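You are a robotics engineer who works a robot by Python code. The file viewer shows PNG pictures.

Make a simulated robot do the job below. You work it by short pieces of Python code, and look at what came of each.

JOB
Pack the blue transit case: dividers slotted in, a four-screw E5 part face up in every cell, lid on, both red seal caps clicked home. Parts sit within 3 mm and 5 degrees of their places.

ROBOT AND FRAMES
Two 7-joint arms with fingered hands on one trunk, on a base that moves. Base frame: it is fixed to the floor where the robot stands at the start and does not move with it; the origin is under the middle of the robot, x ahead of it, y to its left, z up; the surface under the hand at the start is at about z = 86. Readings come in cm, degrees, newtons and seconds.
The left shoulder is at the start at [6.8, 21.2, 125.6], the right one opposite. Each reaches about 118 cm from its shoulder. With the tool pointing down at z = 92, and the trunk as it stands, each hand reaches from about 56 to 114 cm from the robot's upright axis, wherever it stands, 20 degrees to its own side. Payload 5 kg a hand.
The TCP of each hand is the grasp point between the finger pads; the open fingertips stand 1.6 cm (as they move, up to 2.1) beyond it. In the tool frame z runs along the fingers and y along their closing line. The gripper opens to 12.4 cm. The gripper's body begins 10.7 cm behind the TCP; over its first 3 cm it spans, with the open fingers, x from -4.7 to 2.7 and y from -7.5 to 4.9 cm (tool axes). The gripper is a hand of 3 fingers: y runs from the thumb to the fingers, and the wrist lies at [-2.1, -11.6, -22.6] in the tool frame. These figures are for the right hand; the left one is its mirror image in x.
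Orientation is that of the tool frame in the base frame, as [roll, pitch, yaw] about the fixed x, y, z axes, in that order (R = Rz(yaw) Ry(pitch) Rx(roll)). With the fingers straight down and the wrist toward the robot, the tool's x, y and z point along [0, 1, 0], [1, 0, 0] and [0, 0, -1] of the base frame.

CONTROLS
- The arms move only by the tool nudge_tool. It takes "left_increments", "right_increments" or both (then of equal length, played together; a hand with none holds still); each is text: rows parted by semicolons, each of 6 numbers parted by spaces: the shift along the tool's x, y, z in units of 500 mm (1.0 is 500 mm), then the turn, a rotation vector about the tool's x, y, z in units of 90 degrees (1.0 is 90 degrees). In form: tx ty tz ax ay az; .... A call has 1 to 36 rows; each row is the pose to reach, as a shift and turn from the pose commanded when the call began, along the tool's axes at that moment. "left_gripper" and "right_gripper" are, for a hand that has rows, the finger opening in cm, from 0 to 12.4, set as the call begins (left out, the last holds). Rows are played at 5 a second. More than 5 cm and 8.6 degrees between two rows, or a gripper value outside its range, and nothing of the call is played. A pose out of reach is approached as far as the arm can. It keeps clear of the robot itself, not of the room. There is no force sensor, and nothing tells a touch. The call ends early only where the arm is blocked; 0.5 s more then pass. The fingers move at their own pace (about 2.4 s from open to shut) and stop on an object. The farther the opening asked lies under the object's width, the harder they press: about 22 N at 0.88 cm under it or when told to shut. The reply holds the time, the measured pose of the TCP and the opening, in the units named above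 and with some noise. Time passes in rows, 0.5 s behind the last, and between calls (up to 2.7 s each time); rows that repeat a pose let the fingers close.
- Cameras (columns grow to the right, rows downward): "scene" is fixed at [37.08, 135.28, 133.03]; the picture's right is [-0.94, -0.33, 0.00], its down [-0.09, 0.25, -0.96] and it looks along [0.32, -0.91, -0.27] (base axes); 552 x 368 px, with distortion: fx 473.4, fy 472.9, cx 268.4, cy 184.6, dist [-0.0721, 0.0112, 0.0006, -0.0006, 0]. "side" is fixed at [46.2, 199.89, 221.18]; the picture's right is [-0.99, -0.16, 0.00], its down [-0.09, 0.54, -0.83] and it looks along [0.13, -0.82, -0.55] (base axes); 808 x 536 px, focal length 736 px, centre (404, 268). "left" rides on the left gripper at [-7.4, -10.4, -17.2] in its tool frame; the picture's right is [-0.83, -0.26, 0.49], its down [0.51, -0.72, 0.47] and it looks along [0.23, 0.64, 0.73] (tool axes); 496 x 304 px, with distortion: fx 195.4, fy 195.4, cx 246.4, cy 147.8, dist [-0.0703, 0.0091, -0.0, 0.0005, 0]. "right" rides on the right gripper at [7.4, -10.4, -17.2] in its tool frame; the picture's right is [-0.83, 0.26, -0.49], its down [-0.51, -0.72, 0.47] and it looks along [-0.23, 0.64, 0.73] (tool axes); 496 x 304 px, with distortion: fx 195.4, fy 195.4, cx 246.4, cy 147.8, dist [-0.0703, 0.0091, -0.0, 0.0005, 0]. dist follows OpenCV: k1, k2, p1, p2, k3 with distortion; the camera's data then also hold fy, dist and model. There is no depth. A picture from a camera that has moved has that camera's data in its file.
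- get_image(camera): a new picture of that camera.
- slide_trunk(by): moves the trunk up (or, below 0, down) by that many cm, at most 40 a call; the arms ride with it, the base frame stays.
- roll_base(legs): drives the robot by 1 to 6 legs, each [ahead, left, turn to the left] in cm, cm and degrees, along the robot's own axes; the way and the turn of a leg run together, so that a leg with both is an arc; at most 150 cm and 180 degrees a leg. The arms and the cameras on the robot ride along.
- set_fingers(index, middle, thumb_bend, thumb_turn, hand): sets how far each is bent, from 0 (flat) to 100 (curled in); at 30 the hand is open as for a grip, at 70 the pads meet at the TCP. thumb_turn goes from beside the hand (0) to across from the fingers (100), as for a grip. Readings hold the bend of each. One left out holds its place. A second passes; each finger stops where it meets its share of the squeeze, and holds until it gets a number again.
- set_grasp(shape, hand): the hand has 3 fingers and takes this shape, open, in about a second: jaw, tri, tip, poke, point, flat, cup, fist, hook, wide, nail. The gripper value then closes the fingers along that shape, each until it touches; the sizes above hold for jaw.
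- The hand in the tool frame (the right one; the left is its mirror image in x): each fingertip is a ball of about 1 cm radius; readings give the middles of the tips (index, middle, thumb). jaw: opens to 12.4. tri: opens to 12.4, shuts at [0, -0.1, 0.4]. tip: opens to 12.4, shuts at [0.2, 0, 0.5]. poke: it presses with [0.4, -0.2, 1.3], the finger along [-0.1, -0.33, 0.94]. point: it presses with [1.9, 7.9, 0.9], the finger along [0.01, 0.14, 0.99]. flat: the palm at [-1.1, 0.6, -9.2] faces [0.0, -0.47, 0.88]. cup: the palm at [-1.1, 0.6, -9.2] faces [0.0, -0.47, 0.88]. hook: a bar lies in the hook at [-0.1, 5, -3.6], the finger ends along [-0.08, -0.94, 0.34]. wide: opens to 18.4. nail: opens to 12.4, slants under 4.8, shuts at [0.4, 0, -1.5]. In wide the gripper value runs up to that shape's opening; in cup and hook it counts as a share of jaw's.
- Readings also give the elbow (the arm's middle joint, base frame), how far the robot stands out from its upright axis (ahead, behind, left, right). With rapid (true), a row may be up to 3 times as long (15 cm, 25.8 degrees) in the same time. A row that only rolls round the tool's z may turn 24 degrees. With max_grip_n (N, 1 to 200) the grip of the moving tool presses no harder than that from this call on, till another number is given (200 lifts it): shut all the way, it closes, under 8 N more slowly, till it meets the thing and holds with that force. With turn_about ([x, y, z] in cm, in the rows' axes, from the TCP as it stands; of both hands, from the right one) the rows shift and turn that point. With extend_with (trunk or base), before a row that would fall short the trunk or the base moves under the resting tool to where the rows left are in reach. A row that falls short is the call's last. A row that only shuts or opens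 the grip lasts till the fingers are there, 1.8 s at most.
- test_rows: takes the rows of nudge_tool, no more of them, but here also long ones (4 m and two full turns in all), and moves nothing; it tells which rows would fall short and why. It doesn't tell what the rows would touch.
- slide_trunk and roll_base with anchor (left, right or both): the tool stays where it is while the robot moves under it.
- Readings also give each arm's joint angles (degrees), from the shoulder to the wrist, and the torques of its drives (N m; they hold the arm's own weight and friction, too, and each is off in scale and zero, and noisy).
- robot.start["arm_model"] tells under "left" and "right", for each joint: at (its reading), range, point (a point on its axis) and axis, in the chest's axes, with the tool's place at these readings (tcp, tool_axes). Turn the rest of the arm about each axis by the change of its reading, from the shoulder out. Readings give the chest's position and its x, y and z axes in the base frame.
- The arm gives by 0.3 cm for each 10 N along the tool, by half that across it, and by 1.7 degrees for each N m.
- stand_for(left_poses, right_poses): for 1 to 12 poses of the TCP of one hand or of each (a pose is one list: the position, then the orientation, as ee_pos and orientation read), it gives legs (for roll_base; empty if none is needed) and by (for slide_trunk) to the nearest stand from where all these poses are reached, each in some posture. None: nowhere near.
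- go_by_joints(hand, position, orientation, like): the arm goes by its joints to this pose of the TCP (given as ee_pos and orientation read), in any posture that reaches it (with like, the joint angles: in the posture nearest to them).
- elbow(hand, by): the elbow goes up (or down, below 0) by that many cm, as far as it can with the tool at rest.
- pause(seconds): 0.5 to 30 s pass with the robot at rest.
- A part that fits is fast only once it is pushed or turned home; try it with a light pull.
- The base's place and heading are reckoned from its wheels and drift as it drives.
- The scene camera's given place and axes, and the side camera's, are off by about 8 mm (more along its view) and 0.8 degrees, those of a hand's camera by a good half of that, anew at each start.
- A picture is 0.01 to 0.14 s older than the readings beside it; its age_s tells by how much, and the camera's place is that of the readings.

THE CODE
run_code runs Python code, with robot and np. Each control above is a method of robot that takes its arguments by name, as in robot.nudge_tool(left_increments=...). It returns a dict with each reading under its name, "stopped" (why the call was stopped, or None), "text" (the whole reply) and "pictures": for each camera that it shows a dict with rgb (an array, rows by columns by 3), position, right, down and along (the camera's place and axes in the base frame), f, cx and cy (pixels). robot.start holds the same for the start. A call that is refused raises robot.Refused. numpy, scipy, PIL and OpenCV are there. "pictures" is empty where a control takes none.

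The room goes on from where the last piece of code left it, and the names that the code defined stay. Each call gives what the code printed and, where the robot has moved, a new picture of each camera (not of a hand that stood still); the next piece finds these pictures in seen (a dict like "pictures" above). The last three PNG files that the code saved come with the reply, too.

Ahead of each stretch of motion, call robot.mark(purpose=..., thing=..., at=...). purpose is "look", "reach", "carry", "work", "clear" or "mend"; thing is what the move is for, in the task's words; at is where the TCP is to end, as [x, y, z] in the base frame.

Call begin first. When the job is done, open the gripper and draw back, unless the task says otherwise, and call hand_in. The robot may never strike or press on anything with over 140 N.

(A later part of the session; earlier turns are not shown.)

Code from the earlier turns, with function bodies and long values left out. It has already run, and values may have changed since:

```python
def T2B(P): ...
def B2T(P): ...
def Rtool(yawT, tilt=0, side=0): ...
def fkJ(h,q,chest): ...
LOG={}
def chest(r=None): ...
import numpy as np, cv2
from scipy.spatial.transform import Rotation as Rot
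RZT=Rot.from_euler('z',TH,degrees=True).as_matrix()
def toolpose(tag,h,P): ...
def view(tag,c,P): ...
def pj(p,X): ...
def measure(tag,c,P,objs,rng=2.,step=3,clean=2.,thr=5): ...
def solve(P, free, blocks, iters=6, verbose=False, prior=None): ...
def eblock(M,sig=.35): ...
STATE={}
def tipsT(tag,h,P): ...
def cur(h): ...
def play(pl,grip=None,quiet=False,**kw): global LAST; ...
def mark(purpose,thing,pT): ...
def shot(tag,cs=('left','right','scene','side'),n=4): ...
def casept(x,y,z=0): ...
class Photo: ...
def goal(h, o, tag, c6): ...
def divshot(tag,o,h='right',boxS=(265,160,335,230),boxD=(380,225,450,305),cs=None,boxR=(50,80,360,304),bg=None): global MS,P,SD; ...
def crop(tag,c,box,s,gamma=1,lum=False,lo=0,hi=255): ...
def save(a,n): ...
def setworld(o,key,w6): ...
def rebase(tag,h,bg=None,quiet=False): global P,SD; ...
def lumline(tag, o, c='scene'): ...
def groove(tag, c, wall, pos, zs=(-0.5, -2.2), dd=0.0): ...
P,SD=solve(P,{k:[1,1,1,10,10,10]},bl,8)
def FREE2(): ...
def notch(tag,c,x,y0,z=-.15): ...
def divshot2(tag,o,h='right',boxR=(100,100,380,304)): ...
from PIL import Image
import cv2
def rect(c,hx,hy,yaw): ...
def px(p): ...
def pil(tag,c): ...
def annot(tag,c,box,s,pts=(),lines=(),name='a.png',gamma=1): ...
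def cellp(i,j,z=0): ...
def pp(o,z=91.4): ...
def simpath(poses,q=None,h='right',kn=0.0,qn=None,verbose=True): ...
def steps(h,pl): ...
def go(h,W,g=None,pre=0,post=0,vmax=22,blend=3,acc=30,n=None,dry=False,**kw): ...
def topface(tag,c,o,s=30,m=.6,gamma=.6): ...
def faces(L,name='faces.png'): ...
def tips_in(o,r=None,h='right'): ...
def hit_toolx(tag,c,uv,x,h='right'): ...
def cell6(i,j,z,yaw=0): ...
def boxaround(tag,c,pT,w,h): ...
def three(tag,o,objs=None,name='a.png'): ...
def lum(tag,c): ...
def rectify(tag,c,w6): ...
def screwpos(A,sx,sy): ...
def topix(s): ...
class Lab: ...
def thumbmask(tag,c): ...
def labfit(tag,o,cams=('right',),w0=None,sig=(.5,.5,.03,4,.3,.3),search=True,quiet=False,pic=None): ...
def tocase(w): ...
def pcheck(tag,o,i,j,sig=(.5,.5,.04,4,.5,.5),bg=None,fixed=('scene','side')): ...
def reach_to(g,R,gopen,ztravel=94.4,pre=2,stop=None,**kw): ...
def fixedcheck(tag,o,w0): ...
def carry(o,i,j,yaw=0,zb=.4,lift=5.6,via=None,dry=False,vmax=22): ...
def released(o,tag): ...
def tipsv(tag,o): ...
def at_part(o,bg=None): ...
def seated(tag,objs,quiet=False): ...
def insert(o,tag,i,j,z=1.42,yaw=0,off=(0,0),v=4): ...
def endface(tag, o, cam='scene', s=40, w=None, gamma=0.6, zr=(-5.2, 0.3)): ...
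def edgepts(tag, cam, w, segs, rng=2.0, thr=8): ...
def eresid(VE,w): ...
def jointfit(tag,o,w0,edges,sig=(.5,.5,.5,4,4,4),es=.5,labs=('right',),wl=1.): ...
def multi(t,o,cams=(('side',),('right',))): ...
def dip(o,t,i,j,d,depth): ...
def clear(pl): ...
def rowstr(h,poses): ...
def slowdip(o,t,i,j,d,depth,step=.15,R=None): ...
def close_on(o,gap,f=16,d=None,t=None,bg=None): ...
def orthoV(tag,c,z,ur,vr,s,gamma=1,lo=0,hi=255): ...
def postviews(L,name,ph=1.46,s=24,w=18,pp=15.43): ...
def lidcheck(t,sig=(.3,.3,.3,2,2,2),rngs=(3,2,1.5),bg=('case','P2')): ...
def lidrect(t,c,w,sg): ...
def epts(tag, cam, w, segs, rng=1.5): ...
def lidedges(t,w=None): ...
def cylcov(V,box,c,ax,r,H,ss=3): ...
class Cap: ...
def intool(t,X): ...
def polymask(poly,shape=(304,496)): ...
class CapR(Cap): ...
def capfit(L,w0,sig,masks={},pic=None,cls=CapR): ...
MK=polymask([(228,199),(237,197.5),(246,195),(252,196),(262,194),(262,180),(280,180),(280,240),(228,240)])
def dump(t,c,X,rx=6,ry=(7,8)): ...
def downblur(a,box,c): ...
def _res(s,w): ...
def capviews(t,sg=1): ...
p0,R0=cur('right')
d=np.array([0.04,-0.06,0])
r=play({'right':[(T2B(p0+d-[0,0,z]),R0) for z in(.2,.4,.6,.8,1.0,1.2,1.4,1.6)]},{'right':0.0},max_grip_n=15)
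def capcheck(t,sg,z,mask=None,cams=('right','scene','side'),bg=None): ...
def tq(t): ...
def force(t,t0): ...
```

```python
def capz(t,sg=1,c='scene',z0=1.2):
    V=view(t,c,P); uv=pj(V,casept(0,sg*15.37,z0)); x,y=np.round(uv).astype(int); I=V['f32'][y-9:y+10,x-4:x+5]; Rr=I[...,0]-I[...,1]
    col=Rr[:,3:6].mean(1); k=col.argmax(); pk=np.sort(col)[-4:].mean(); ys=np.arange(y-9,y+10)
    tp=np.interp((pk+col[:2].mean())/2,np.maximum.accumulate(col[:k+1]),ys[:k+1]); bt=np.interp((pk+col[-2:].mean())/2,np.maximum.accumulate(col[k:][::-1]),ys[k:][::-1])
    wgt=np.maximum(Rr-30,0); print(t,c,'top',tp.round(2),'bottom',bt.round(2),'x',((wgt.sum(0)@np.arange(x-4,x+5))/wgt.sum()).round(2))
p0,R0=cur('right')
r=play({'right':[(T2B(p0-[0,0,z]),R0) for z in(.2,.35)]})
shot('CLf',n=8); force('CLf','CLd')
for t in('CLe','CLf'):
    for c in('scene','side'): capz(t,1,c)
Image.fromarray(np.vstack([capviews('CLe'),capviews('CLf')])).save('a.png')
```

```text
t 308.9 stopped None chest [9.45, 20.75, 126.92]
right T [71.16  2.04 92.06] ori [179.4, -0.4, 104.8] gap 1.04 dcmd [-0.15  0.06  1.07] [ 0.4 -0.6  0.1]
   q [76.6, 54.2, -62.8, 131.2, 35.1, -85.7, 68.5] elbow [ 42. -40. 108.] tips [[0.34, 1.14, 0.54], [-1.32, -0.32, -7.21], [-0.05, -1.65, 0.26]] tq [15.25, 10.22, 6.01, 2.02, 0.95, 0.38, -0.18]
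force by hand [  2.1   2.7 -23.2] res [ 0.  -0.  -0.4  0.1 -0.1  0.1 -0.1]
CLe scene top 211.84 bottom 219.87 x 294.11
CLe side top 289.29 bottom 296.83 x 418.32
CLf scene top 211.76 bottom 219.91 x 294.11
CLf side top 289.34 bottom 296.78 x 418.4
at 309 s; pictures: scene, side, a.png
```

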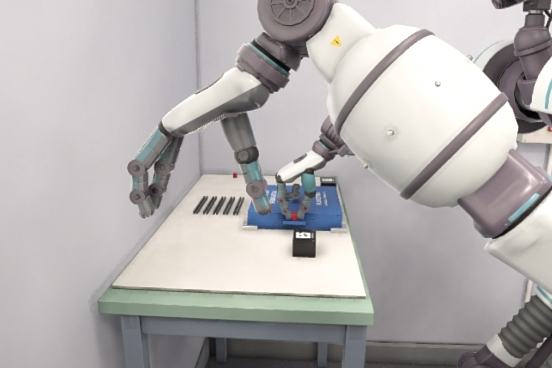

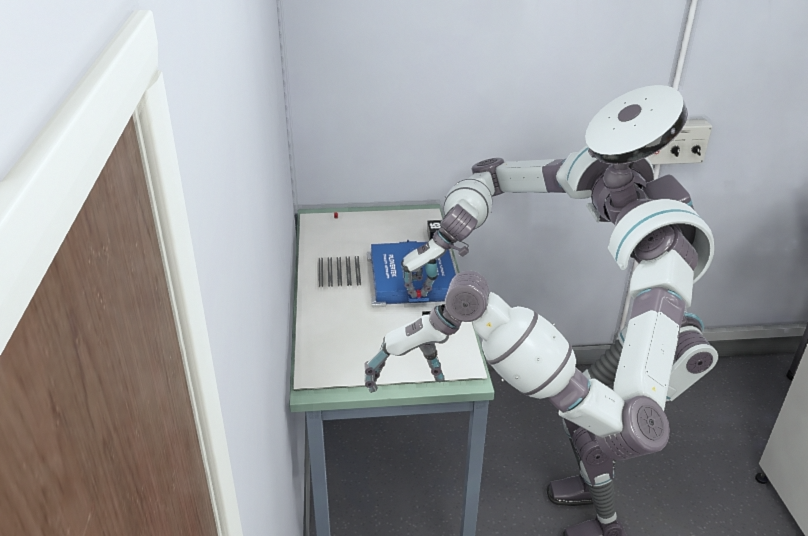

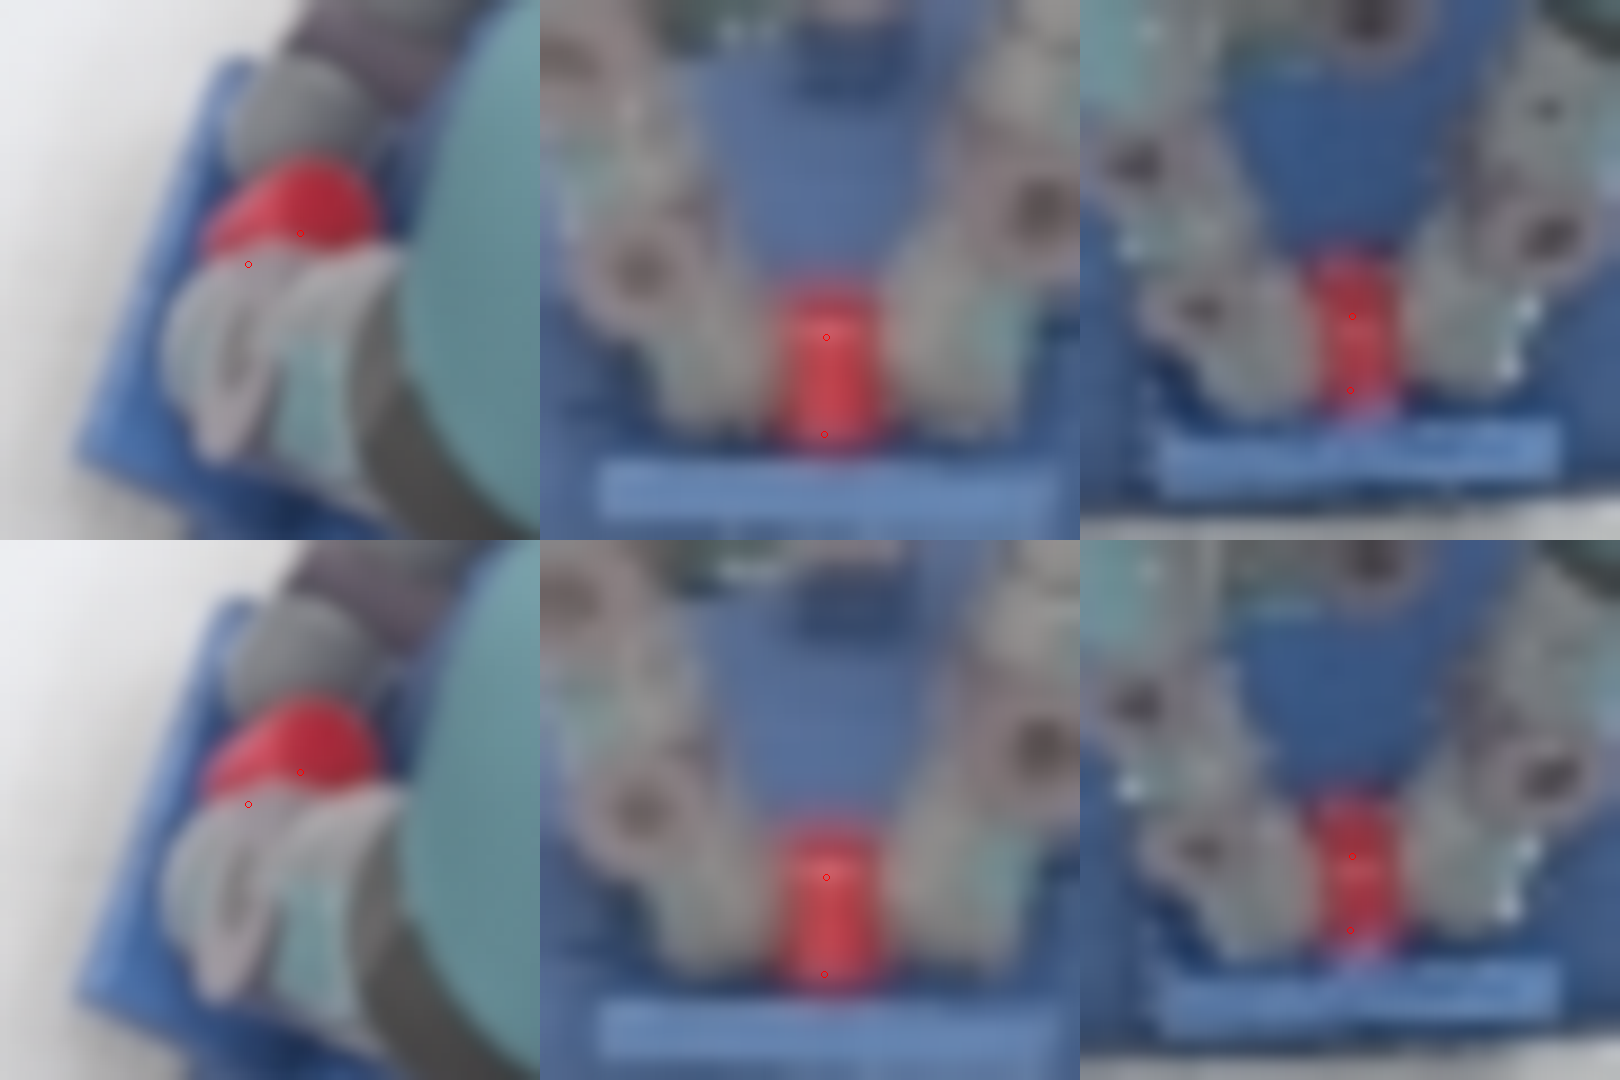

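```python
p0,R0=cur('right'); mark('work','red seal cap',p0+[0,0,1.3])
r=play({'right':[(T2B(p0+[0,0,z]),R0) for z in(.4,.8,1.05,1.25,1.35)]},{'right':0.0},max_grip_n=6)
shot('CLp',n=8); force('CLp','CLc'); print(r['right_fingertips'])
for t in('CLf','CLp'):
    for c in('scene','side'): capz(t,1,c)
    print(toolpose(t,'right',P)[0])
Image.fromarray(np.vstack([capviews('CLf'),capviews('CLp')])).save('a.png')
```

```text
t 310.1 stopped None chest [9.85, 20.8, 126.81]
right T [71.27  1.89 92.39] ori [180.0, -0.2, 104.9] gap 0.91 dcmd [-0.04 -0.1   0.05] [0.2 0.  0.2]
   q [76.9, 54.1, -62.4, 131.4, 36.0, -86.5, 68.1] elbow [ 42. -40. 108.] tips [[0.34, 1.14, 0.54], [-1.18, -0.26, -7.08], [0.06, -1.79, 0.31]] tq [26.85, 11.5, 16.33, 6.03, -1.19, 0.88, 0.05]
force by hand [-0.4 -0.1  0.3] res [-0.  -0.3  0.1 -0.  -0.  -0.  -0. ]
[[0.34, 1.14, 0.54], [-1.18, -0.26, -7.08], [0.06, -1.79, 0.31]]
CLf scene top 211.76 bottom 219.91 x 294.11
CLf side top 289.34 bottom 296.78 x 418.4
[71.2   2.05 92.06]
CLp scene top 210.89 bottom 219.08 x 294.12
CLp side top 289.15 bottom 296.54 x 418.32
[71.21  1.98 92.43]
at 310 s; pictures: scene, right, side, a.png
```

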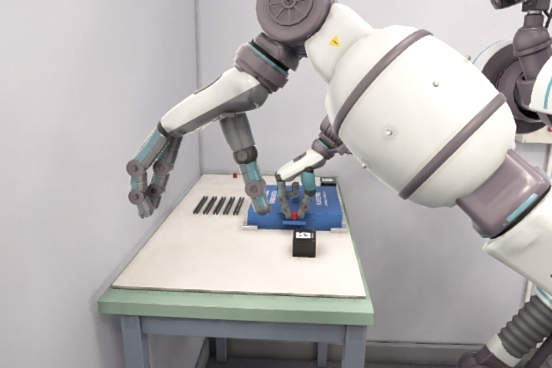

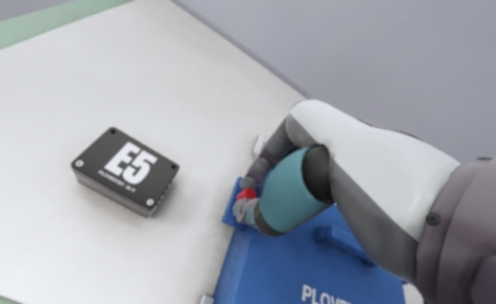

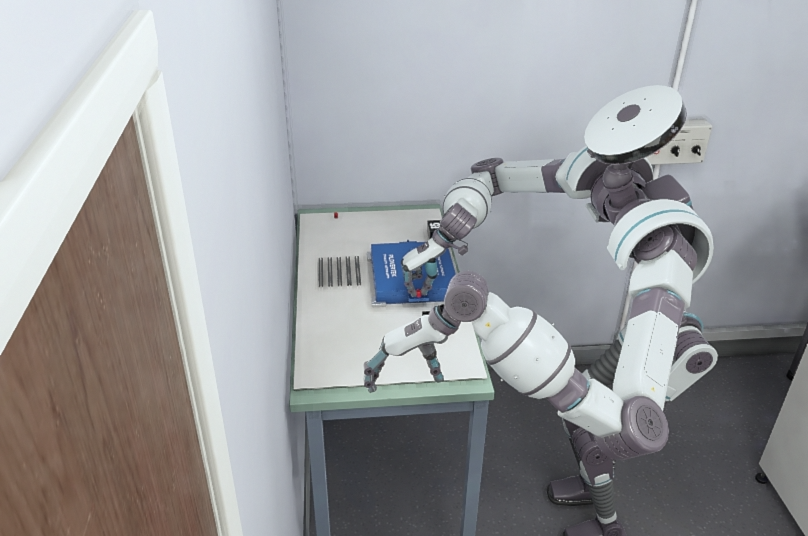

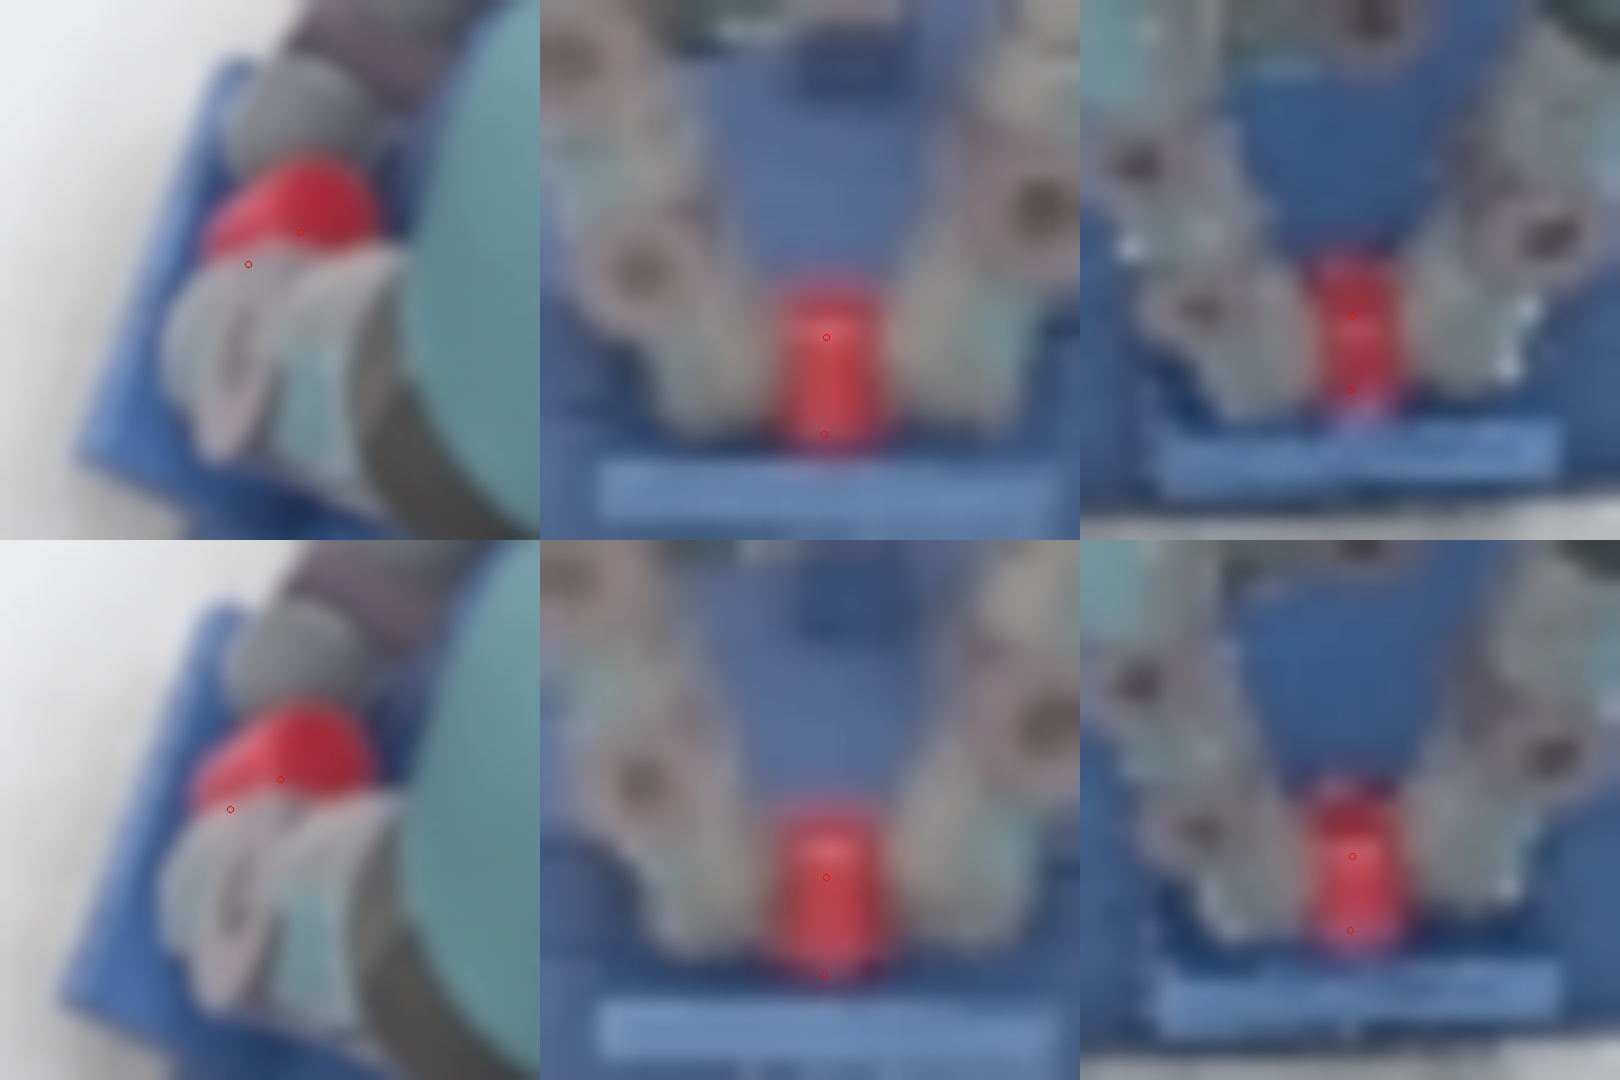

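```python
p0,R0=cur('right'); mark('mend','red seal cap',p0+[0,0,1.7])
r=play({'right':[(T2B(p0+[0.02,0.02,z]),R0) for z in(.4,.9,1.4,1.7)]})
shot('CLq',n=10); force('CLq','CLc'); print(r['right_fingertips'])
capcheck('CLq',1,2.3)
for t in('CLc','CLq'):
    for c in('scene','side'): capz(t,1,c,3.2)
    print(toolpose(t,'right',P)[0])
Image.fromarray(np.vstack([capviews('CLc'),capviews('CLq')])).save('a.png')
```

```text
t 311.2 stopped None chest [9.83, 20.8, 126.82]
right T [71.3   2.07 94.16] ori [180.0, -0.2, 104.9] gap 0.96 dcmd [-0.03  0.07  0.12] [0.2 0.  0.2]
   q [78.2, 54.0, -61.2, 131.9, 37.9, -88.0, 67.7] elbow [ 43. -40. 109.] tips [[0.34, 1.14, 0.54], [-1.18, -0.26, -7.08], [0.06, -1.79, 0.31]] tq [27.57, 10.62, 16.09, 5.64, -1.1, 0.94, -0.03]
force by hand [-0.   0.1 -0.4] res [ 1.  -1.1  0.1 -0.2  0.1  0.  -0.1]
[[0.34, 1.14, 0.54], [-1.18, -0.26, -7.08], [0.06, -1.79, 0.31]]
[71.03  2.1  92.5   3.33  2.46  0.74  1.95] sd [0.03 0.02 0.03 1.64 1.08 0.01 0.05] rms [7.7, 11.9, 9.0]
rel post [-0.06  0.05  2.48] in tool [ 0.02 -0.28  1.7 ] tool [71.31  2.07 94.2 ]
CLc scene top 204.69 bottom 212.9 x 293.9
CLc side top 284.2 bottom 291.94 x 418.16
[71.26  1.91 94.15]
CLq scene top 204.64 bottom 212.95 x 294.18
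CLq side top 284.14 bottom 291.96 x 418.27
[71.31  2.07 94.2 ]
at 311 s; pictures: scene, right, side, a.png
```

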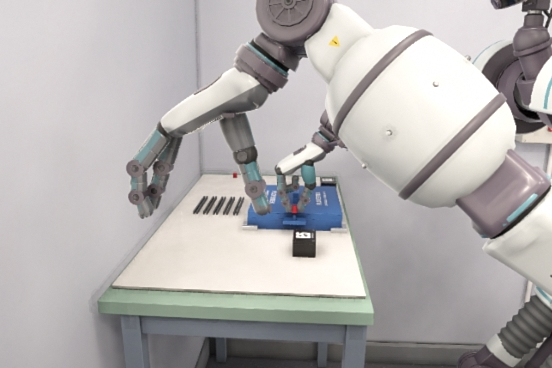

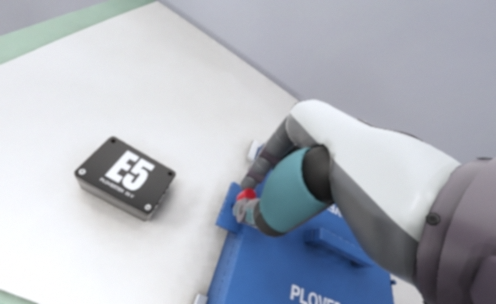

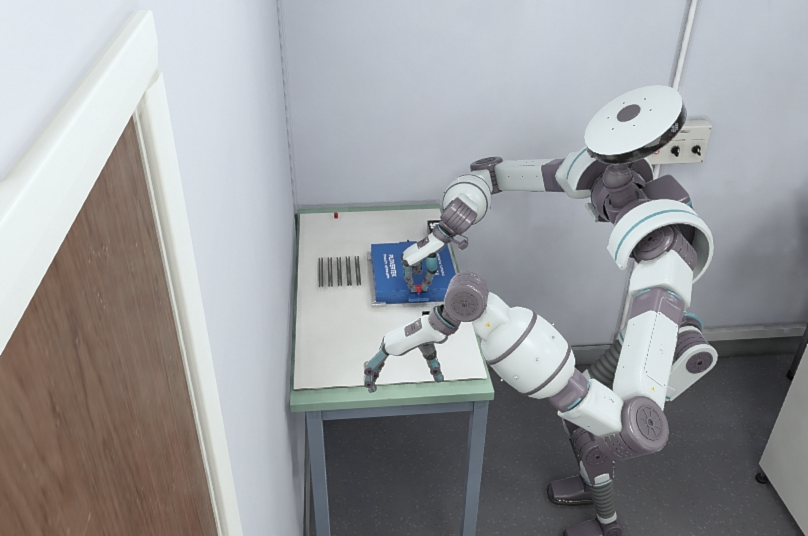

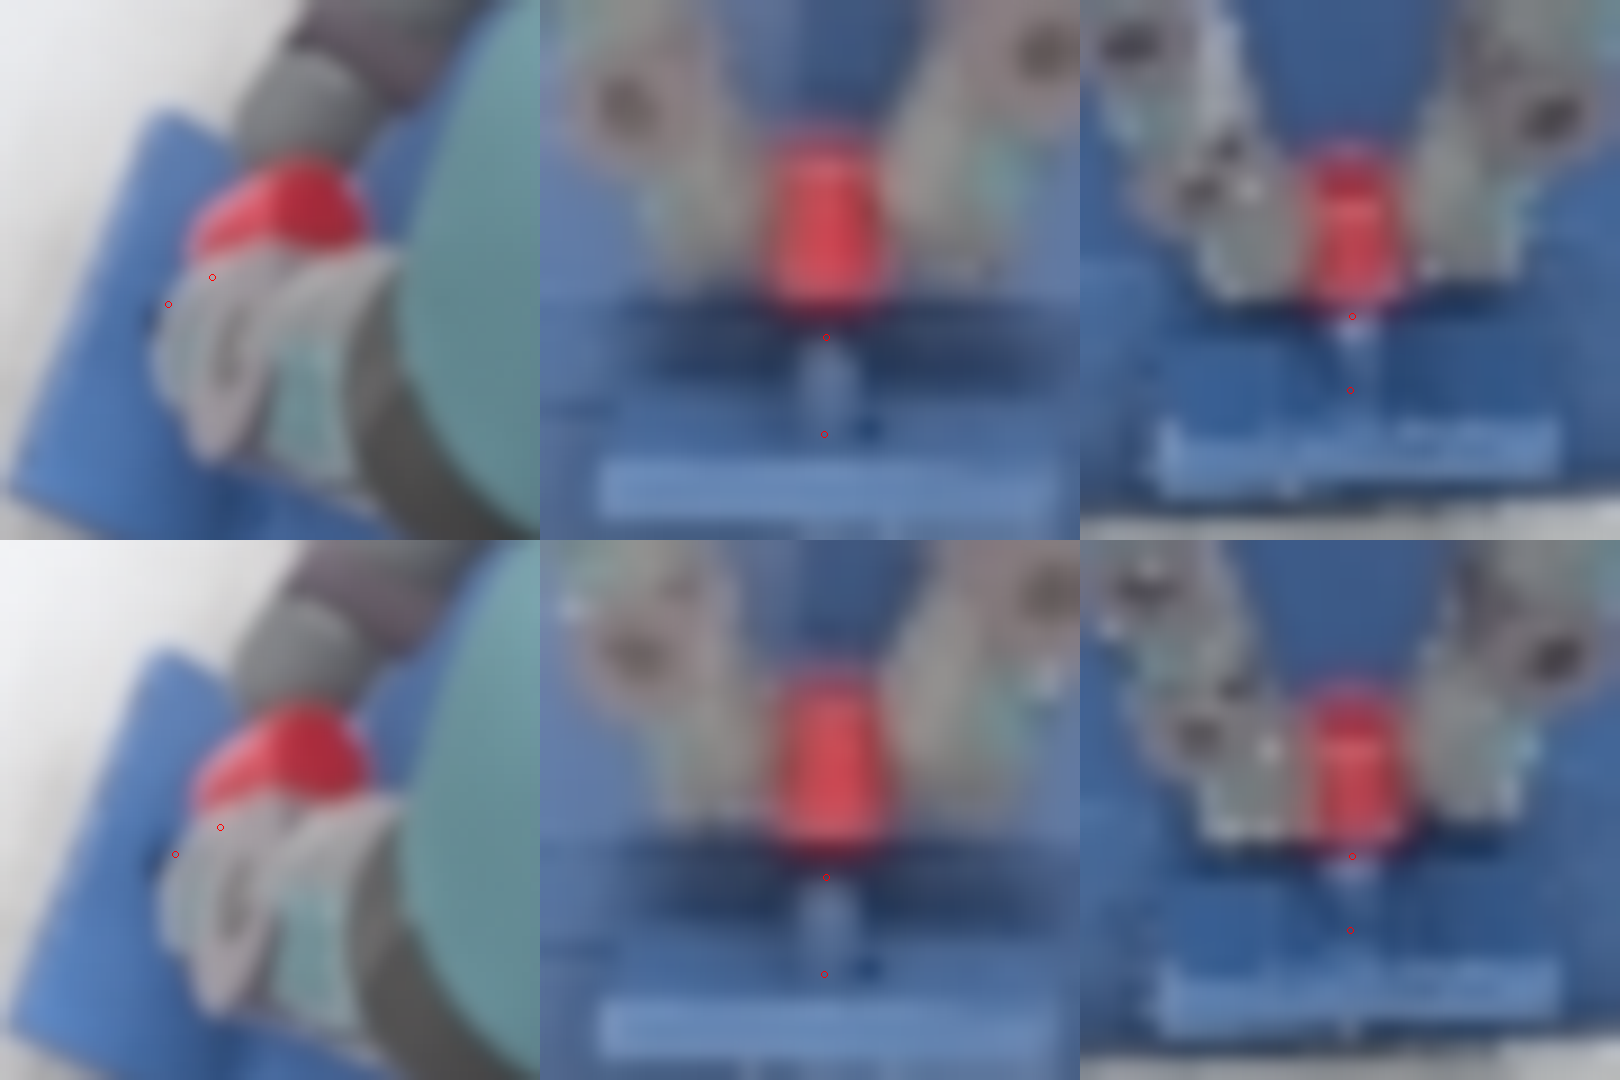

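```python
def rotT(a): return Rot.from_matrix(RZT@Rot.from_rotvec(np.radians(a)).as_matrix()@RZT.T)
print(B2T(rotT([0,-2.5,0]).apply(T2B(np.array([0,0,1.]))-T2B(np.zeros(3))))-B2T(np.zeros(3)), B2T(rotT([2,0,0]).apply([0,0,1.]))-B2T(np.zeros(3)))
p0,R0=cur('right'); a=np.array([2.0,-2.5,0]); D=Rot.from_rotvec(np.radians(a)); off=np.array([-0.28,0.02,-1.7])
p1=p0+off-D.apply(off)+[0.07,-0.05,-0.4]; print(p1-p0)
r=go('right',[(p1,rotT(a)*R0,2)],n=4)
shot('CLr',n=10); capcheck('CLr',1,2.1); print(r['right_fingertips'])
for c in('scene','side'): capz('CLr',1,c,2.9)
Image.fromarray(np.vstack([capviews('CLq'),capviews('CLr')])).save('a.png')
for t in('Tp','CLc','CLf','CLr'):
    Pq=dict(P); Ms=[m for m in[measure(t,c,Pq,['case','lid'],rng=1.5,step=2) for c in('scene','side')] if m]
    k=STATE[t]['lid']; Pq,S2=solve(Pq,{'case':[.2,.2,0,.5,0,0],k:[.2,.2,0,.5,0,0]},[eblock(m) for m in Ms],4,prior={'case':P['case'],k:P[k]}); print(t,Pq['case'],Pq[k],[len(m['uv']) for m in Ms])
```

```text
[-0.04 -0.    1.  ] [ 0.   -0.03  1.  ]
[-0.   -0.11 -0.39]
rows 5 [0.1 0.6]
t 312.7 stopped None chest [9.83, 20.77, 126.82]
right T [71.32  2.04 93.82] ori [177.8, -1.8, 104.7] gap 0.96 dcmd [-0.01  0.14  0.17] [-0.2   0.3  -0.03]
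   q [76.4, 55.2, -60.9, 132.9, 35.2, -85.3, 69.3] elbow [ 41. -41. 108.] tips [[0.34, 1.14, 0.54], [-1.18, -0.26, -7.08], [0.06, -1.79, 0.31]] tq [27.2, 11.49, 16.9, 5.96, -1.27, 0.89, 0.13]
[71.    2.1  92.12  4.21  0.67  0.75  2.01] sd [0.03 0.03 0.03 1.6  1.06 0.01 0.04] rms [8.6, 11.8, 9.8]
rel post [-0.09  0.06  2.1 ] in tool [ 0.02 -0.37  1.74] tool [71.3   2.02 93.87]
[[0.34, 1.14, 0.54], [-1.18, -0.26, -7.08], [0.06, -1.79, 0.31]]
CLr scene top 206.05 bottom 214.19 x 294.09
CLr side top 284.85 bottom 292.7 x 418.41
Tp [ 70.97 -13.29  90.02  -0.19   0.     0.  ] [ 70.96 -13.36  91.8    0.02   0.11   0.2 ] [79, 38]
CLc [ 70.97 -13.28  90.02  -0.16   0.     0.  ] [ 70.96 -13.36  91.8    0.01   0.11   0.2 ] [62, 19]
CLf [ 70.97 -13.31  90.02  -0.19   0.     0.  ] [ 70.96 -13.33  91.8    0.03   0.11   0.2 ] [62, 21]
CLr [ 70.97 -13.29  90.02  -0.16   0.     0.  ] [ 70.96 -13.37  91.8    0.01   0.11   0.2 ] [63, 20]
at 313 s; pictures: scene, right, side, a.png
```

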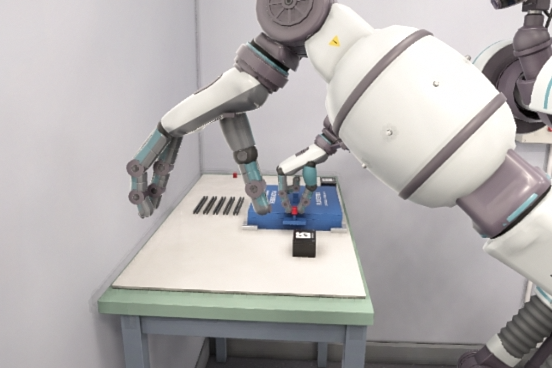

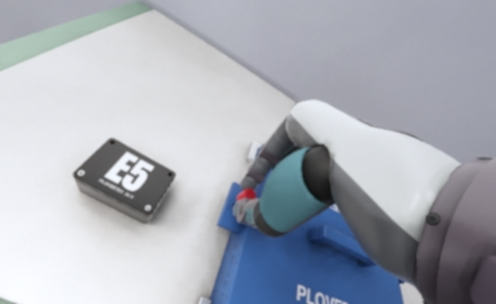

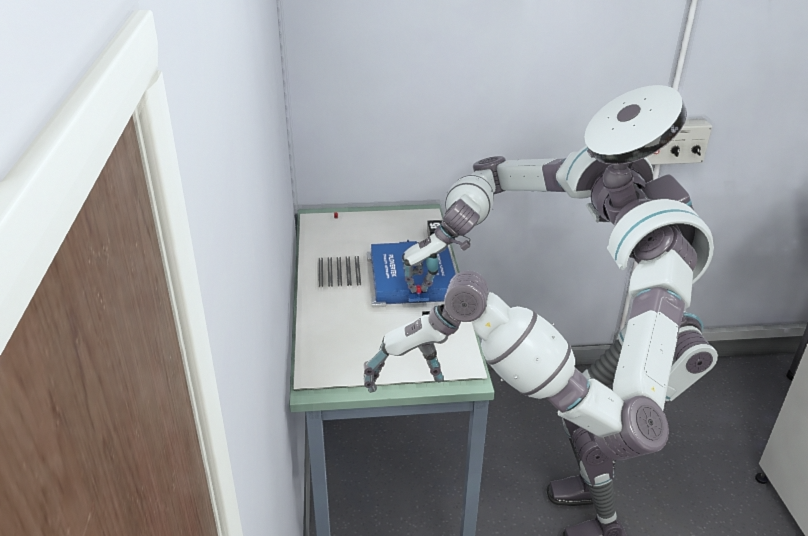

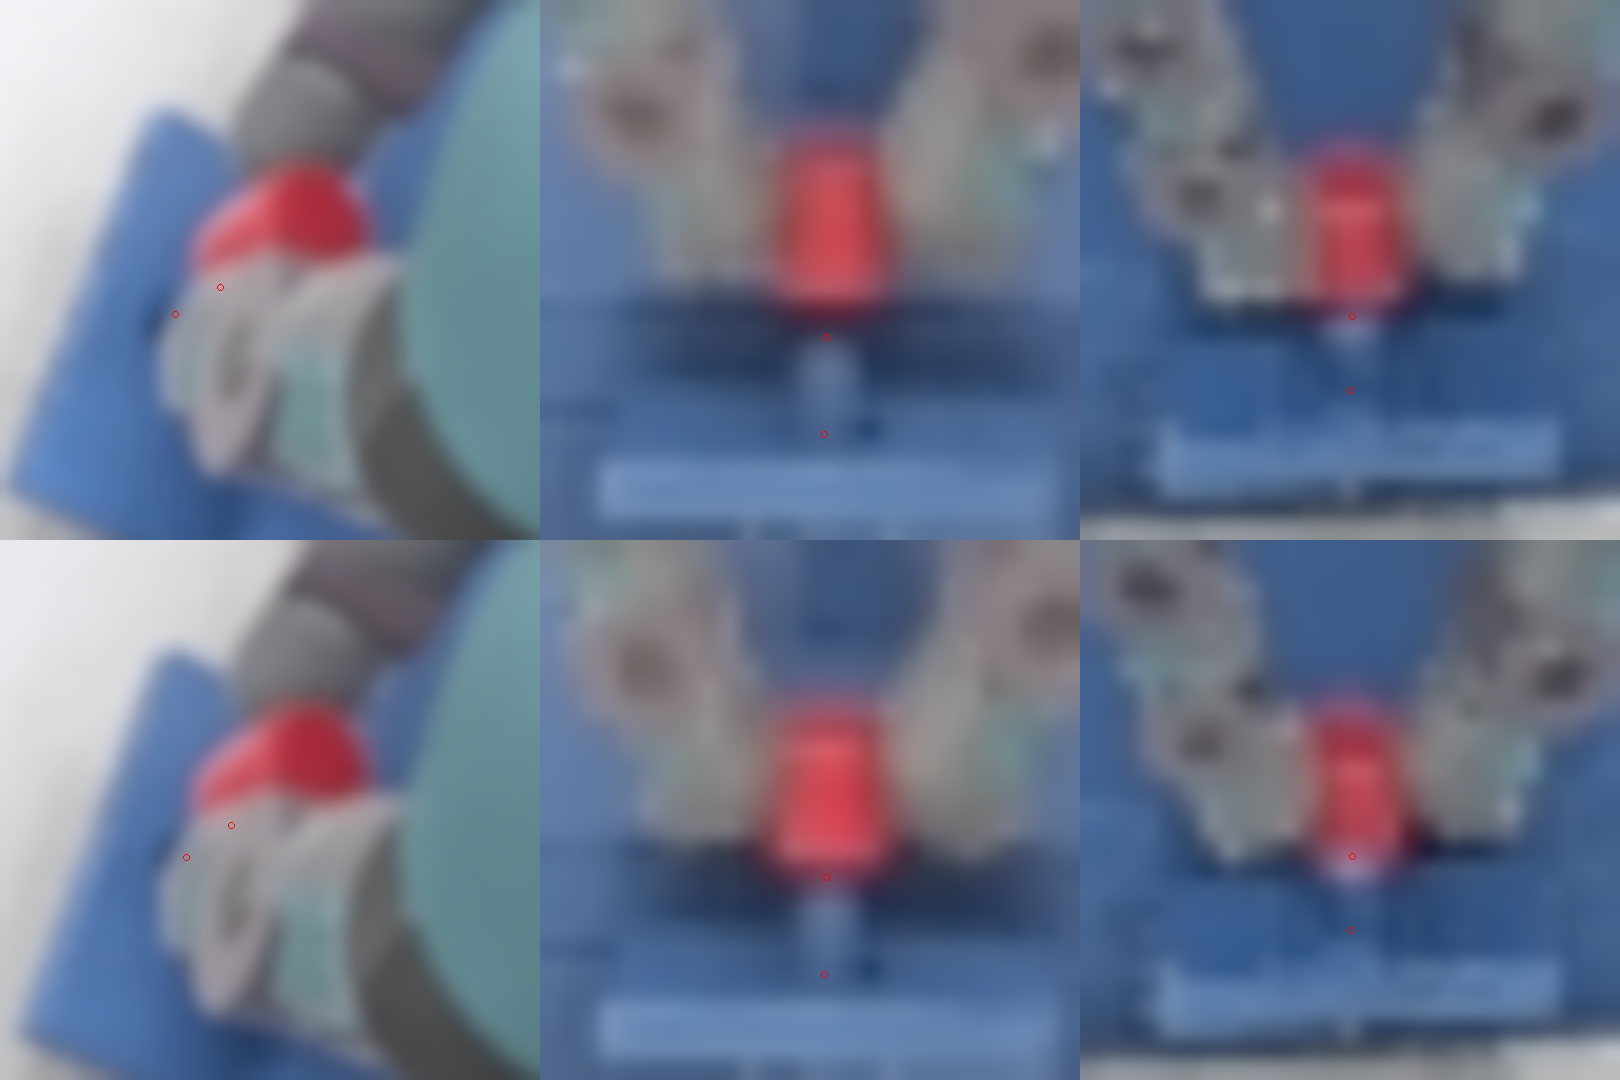

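```python
p0,R0=cur('right'); d=np.array([0.07,-0.06,0]); mark('work','red seal cap',p0-[0,0,1.75])
r=play({'right':[(T2B(p0+d-[0,0,z]),R0) for z in(.1,.3,.5,.75,1.0,1.25,1.45)]})
shot('CLs',n=10); force('CLs','CLr'); capcheck('CLs',1,.65); print(r['right_fingertips'])
for c in('scene','side'): capz('CLs',1,c,1.4)
Image.fromarray(np.vstack([capviews('CLr'),capviews('CLs')])).save('a.png')
```

```text
t 314.3 stopped None chest [9.72, 20.85, 127.03]
right T [71.39  1.93 92.32] ori [177.5, -2.0, 104.7] gap 0.77 dcmd [-0.01  0.09  0.12] [ 0.    0.   -0.04]
   q [75.3, 55.6, -62.1, 132.4, 33.4, -83.5, 69.8] elbow [ 41. -41. 108.] tips [[0.34, 1.14, 0.54], [-1.18, -0.26, -7.08], [0.02, -1.88, 0.49]] tq [24.66, 13.61, 13.84, 4.66, -1.34, 0.07, -0.11]
force by hand [ 0.2 -2.6 -4.3] res [-0.3  0.3 -1.2  0.5 -0.2  0.1 -0.1]
[71.06  2.17 90.94 -0.41 -4.16  0.75  1.96] sd [0.03 0.02 0.03 1.68 1.28 0.01 0.04] rms [10.0, 11.8, 10.6]
rel post [-0.03  0.12  0.92] in tool [ 0.24 -0.34  1.4 ] tool [71.34  1.88 92.35]
[[0.34, 1.14, 0.54], [-1.18, -0.26, -7.08], [0.02, -1.88, 0.49]]
CLs scene top 210.55 bottom 218.18 x 294.09
CLs side top 288.63 bottom 295.97 x 418.34
at 314 s; pictures: scene, right, side, a.png
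```

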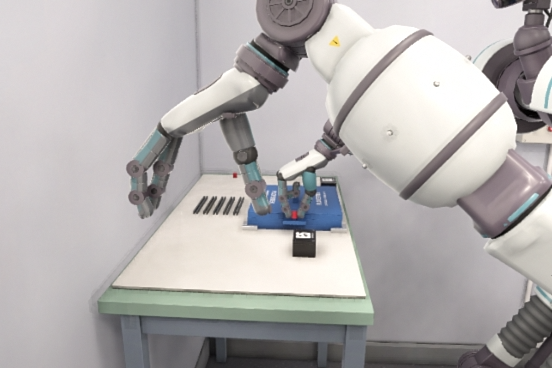

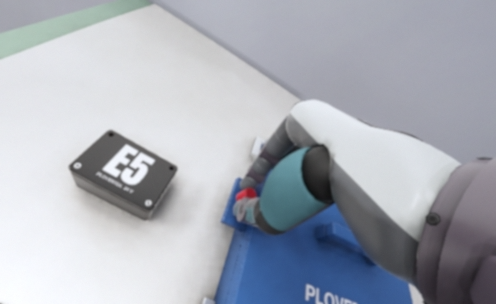

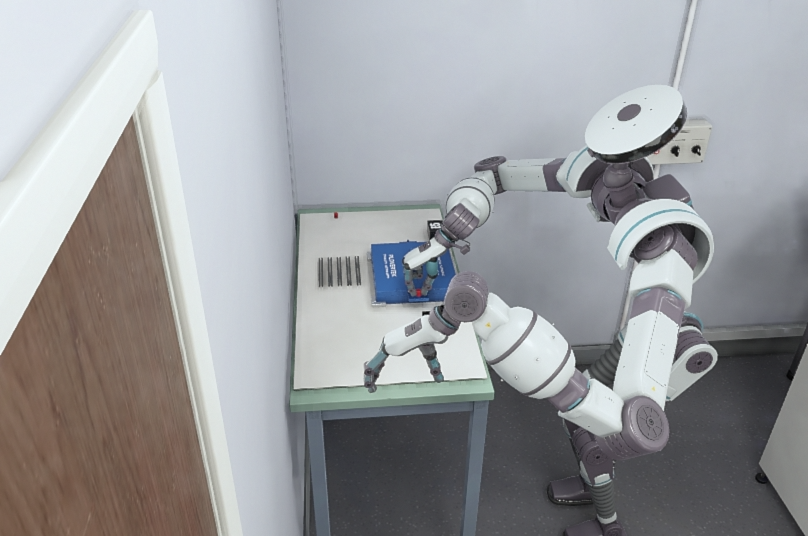

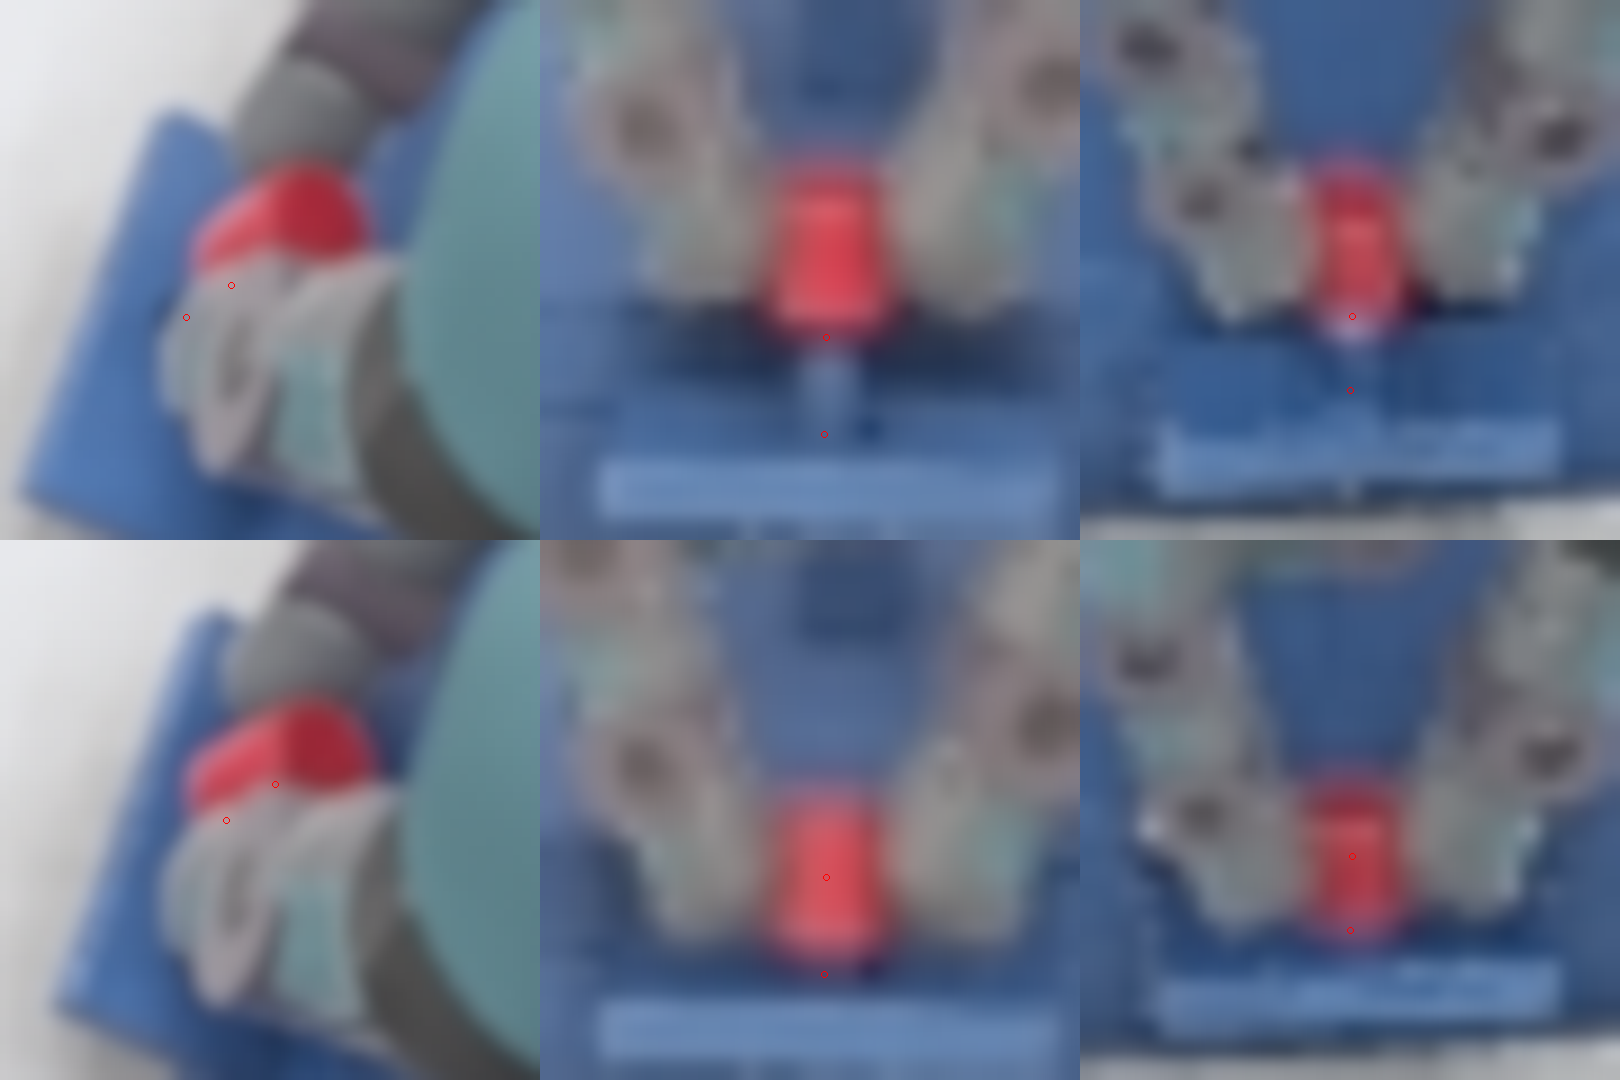

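```python
p0,R0=cur('right'); RN=Rtool(0); pP=casept(0,15.37,4.5)+[2.65,0.03,0]
mark('work','red seal cap',pP-[0,0,1.0])
r=go('right',[(np.r_[p0[:2],pP[2]],R0,6),(pP,RN,6)],g=2.8,pre=3,blend=.6,max_grip_n=200)
shot('CLt',n=10); print(r['right_fingertips'],tipsT('CLt','right',P)-casept(0,15.37,0))
for c in('scene','side'): capz('CLt',1,c,1.4)
Image.fromarray(np.vstack([capviews('CLs'),capviews('CLt')])).save('a.png')
annot('CLt','right',(200,165,290,255),11,name='b.png',pts=[casept(0,15.37,.38),casept(0,15.37,2.15)],gamma=.8);
```

```text
rows 8 [1.1 1.4]
t 317.3 stopped None chest [9.75, 20.82, 127.03]
right T [73.76  2.04 94.49] ori [-179.9, 0.0, 104.5] gap 2.68 dcmd [ 0.02 -0.03 -0.03] [ 0.   0.1 -0.2]
   q [79.1, 52.5, -60.9, 128.5, 38.4, -87.7, 66.1] elbow [ 44. -39. 109.] tips [[0.18, 2.3, 0.62], [-1.4, -0.5, -5.67], [-0.08, -2.57, 0.42]] tq [28.13, 10.76, 16.51, 5.91, -1.18, 0.91, 0.04]
[[0.18, 2.3, 0.62], [-1.4, -0.5, -5.67], [-0.08, -2.57, 0.42]] [[ 4.95  0.17  3.9 ]
 [ 2.15 -1.39 10.19]
 [ 0.08 -0.08  4.11]]
CLt scene top 212.14 bottom 219.56 x 294.17
CLt side top 290.26 bottom 296.76 x 418.07
at 317 s; pictures: scene, right, side, a.png, b.png
```

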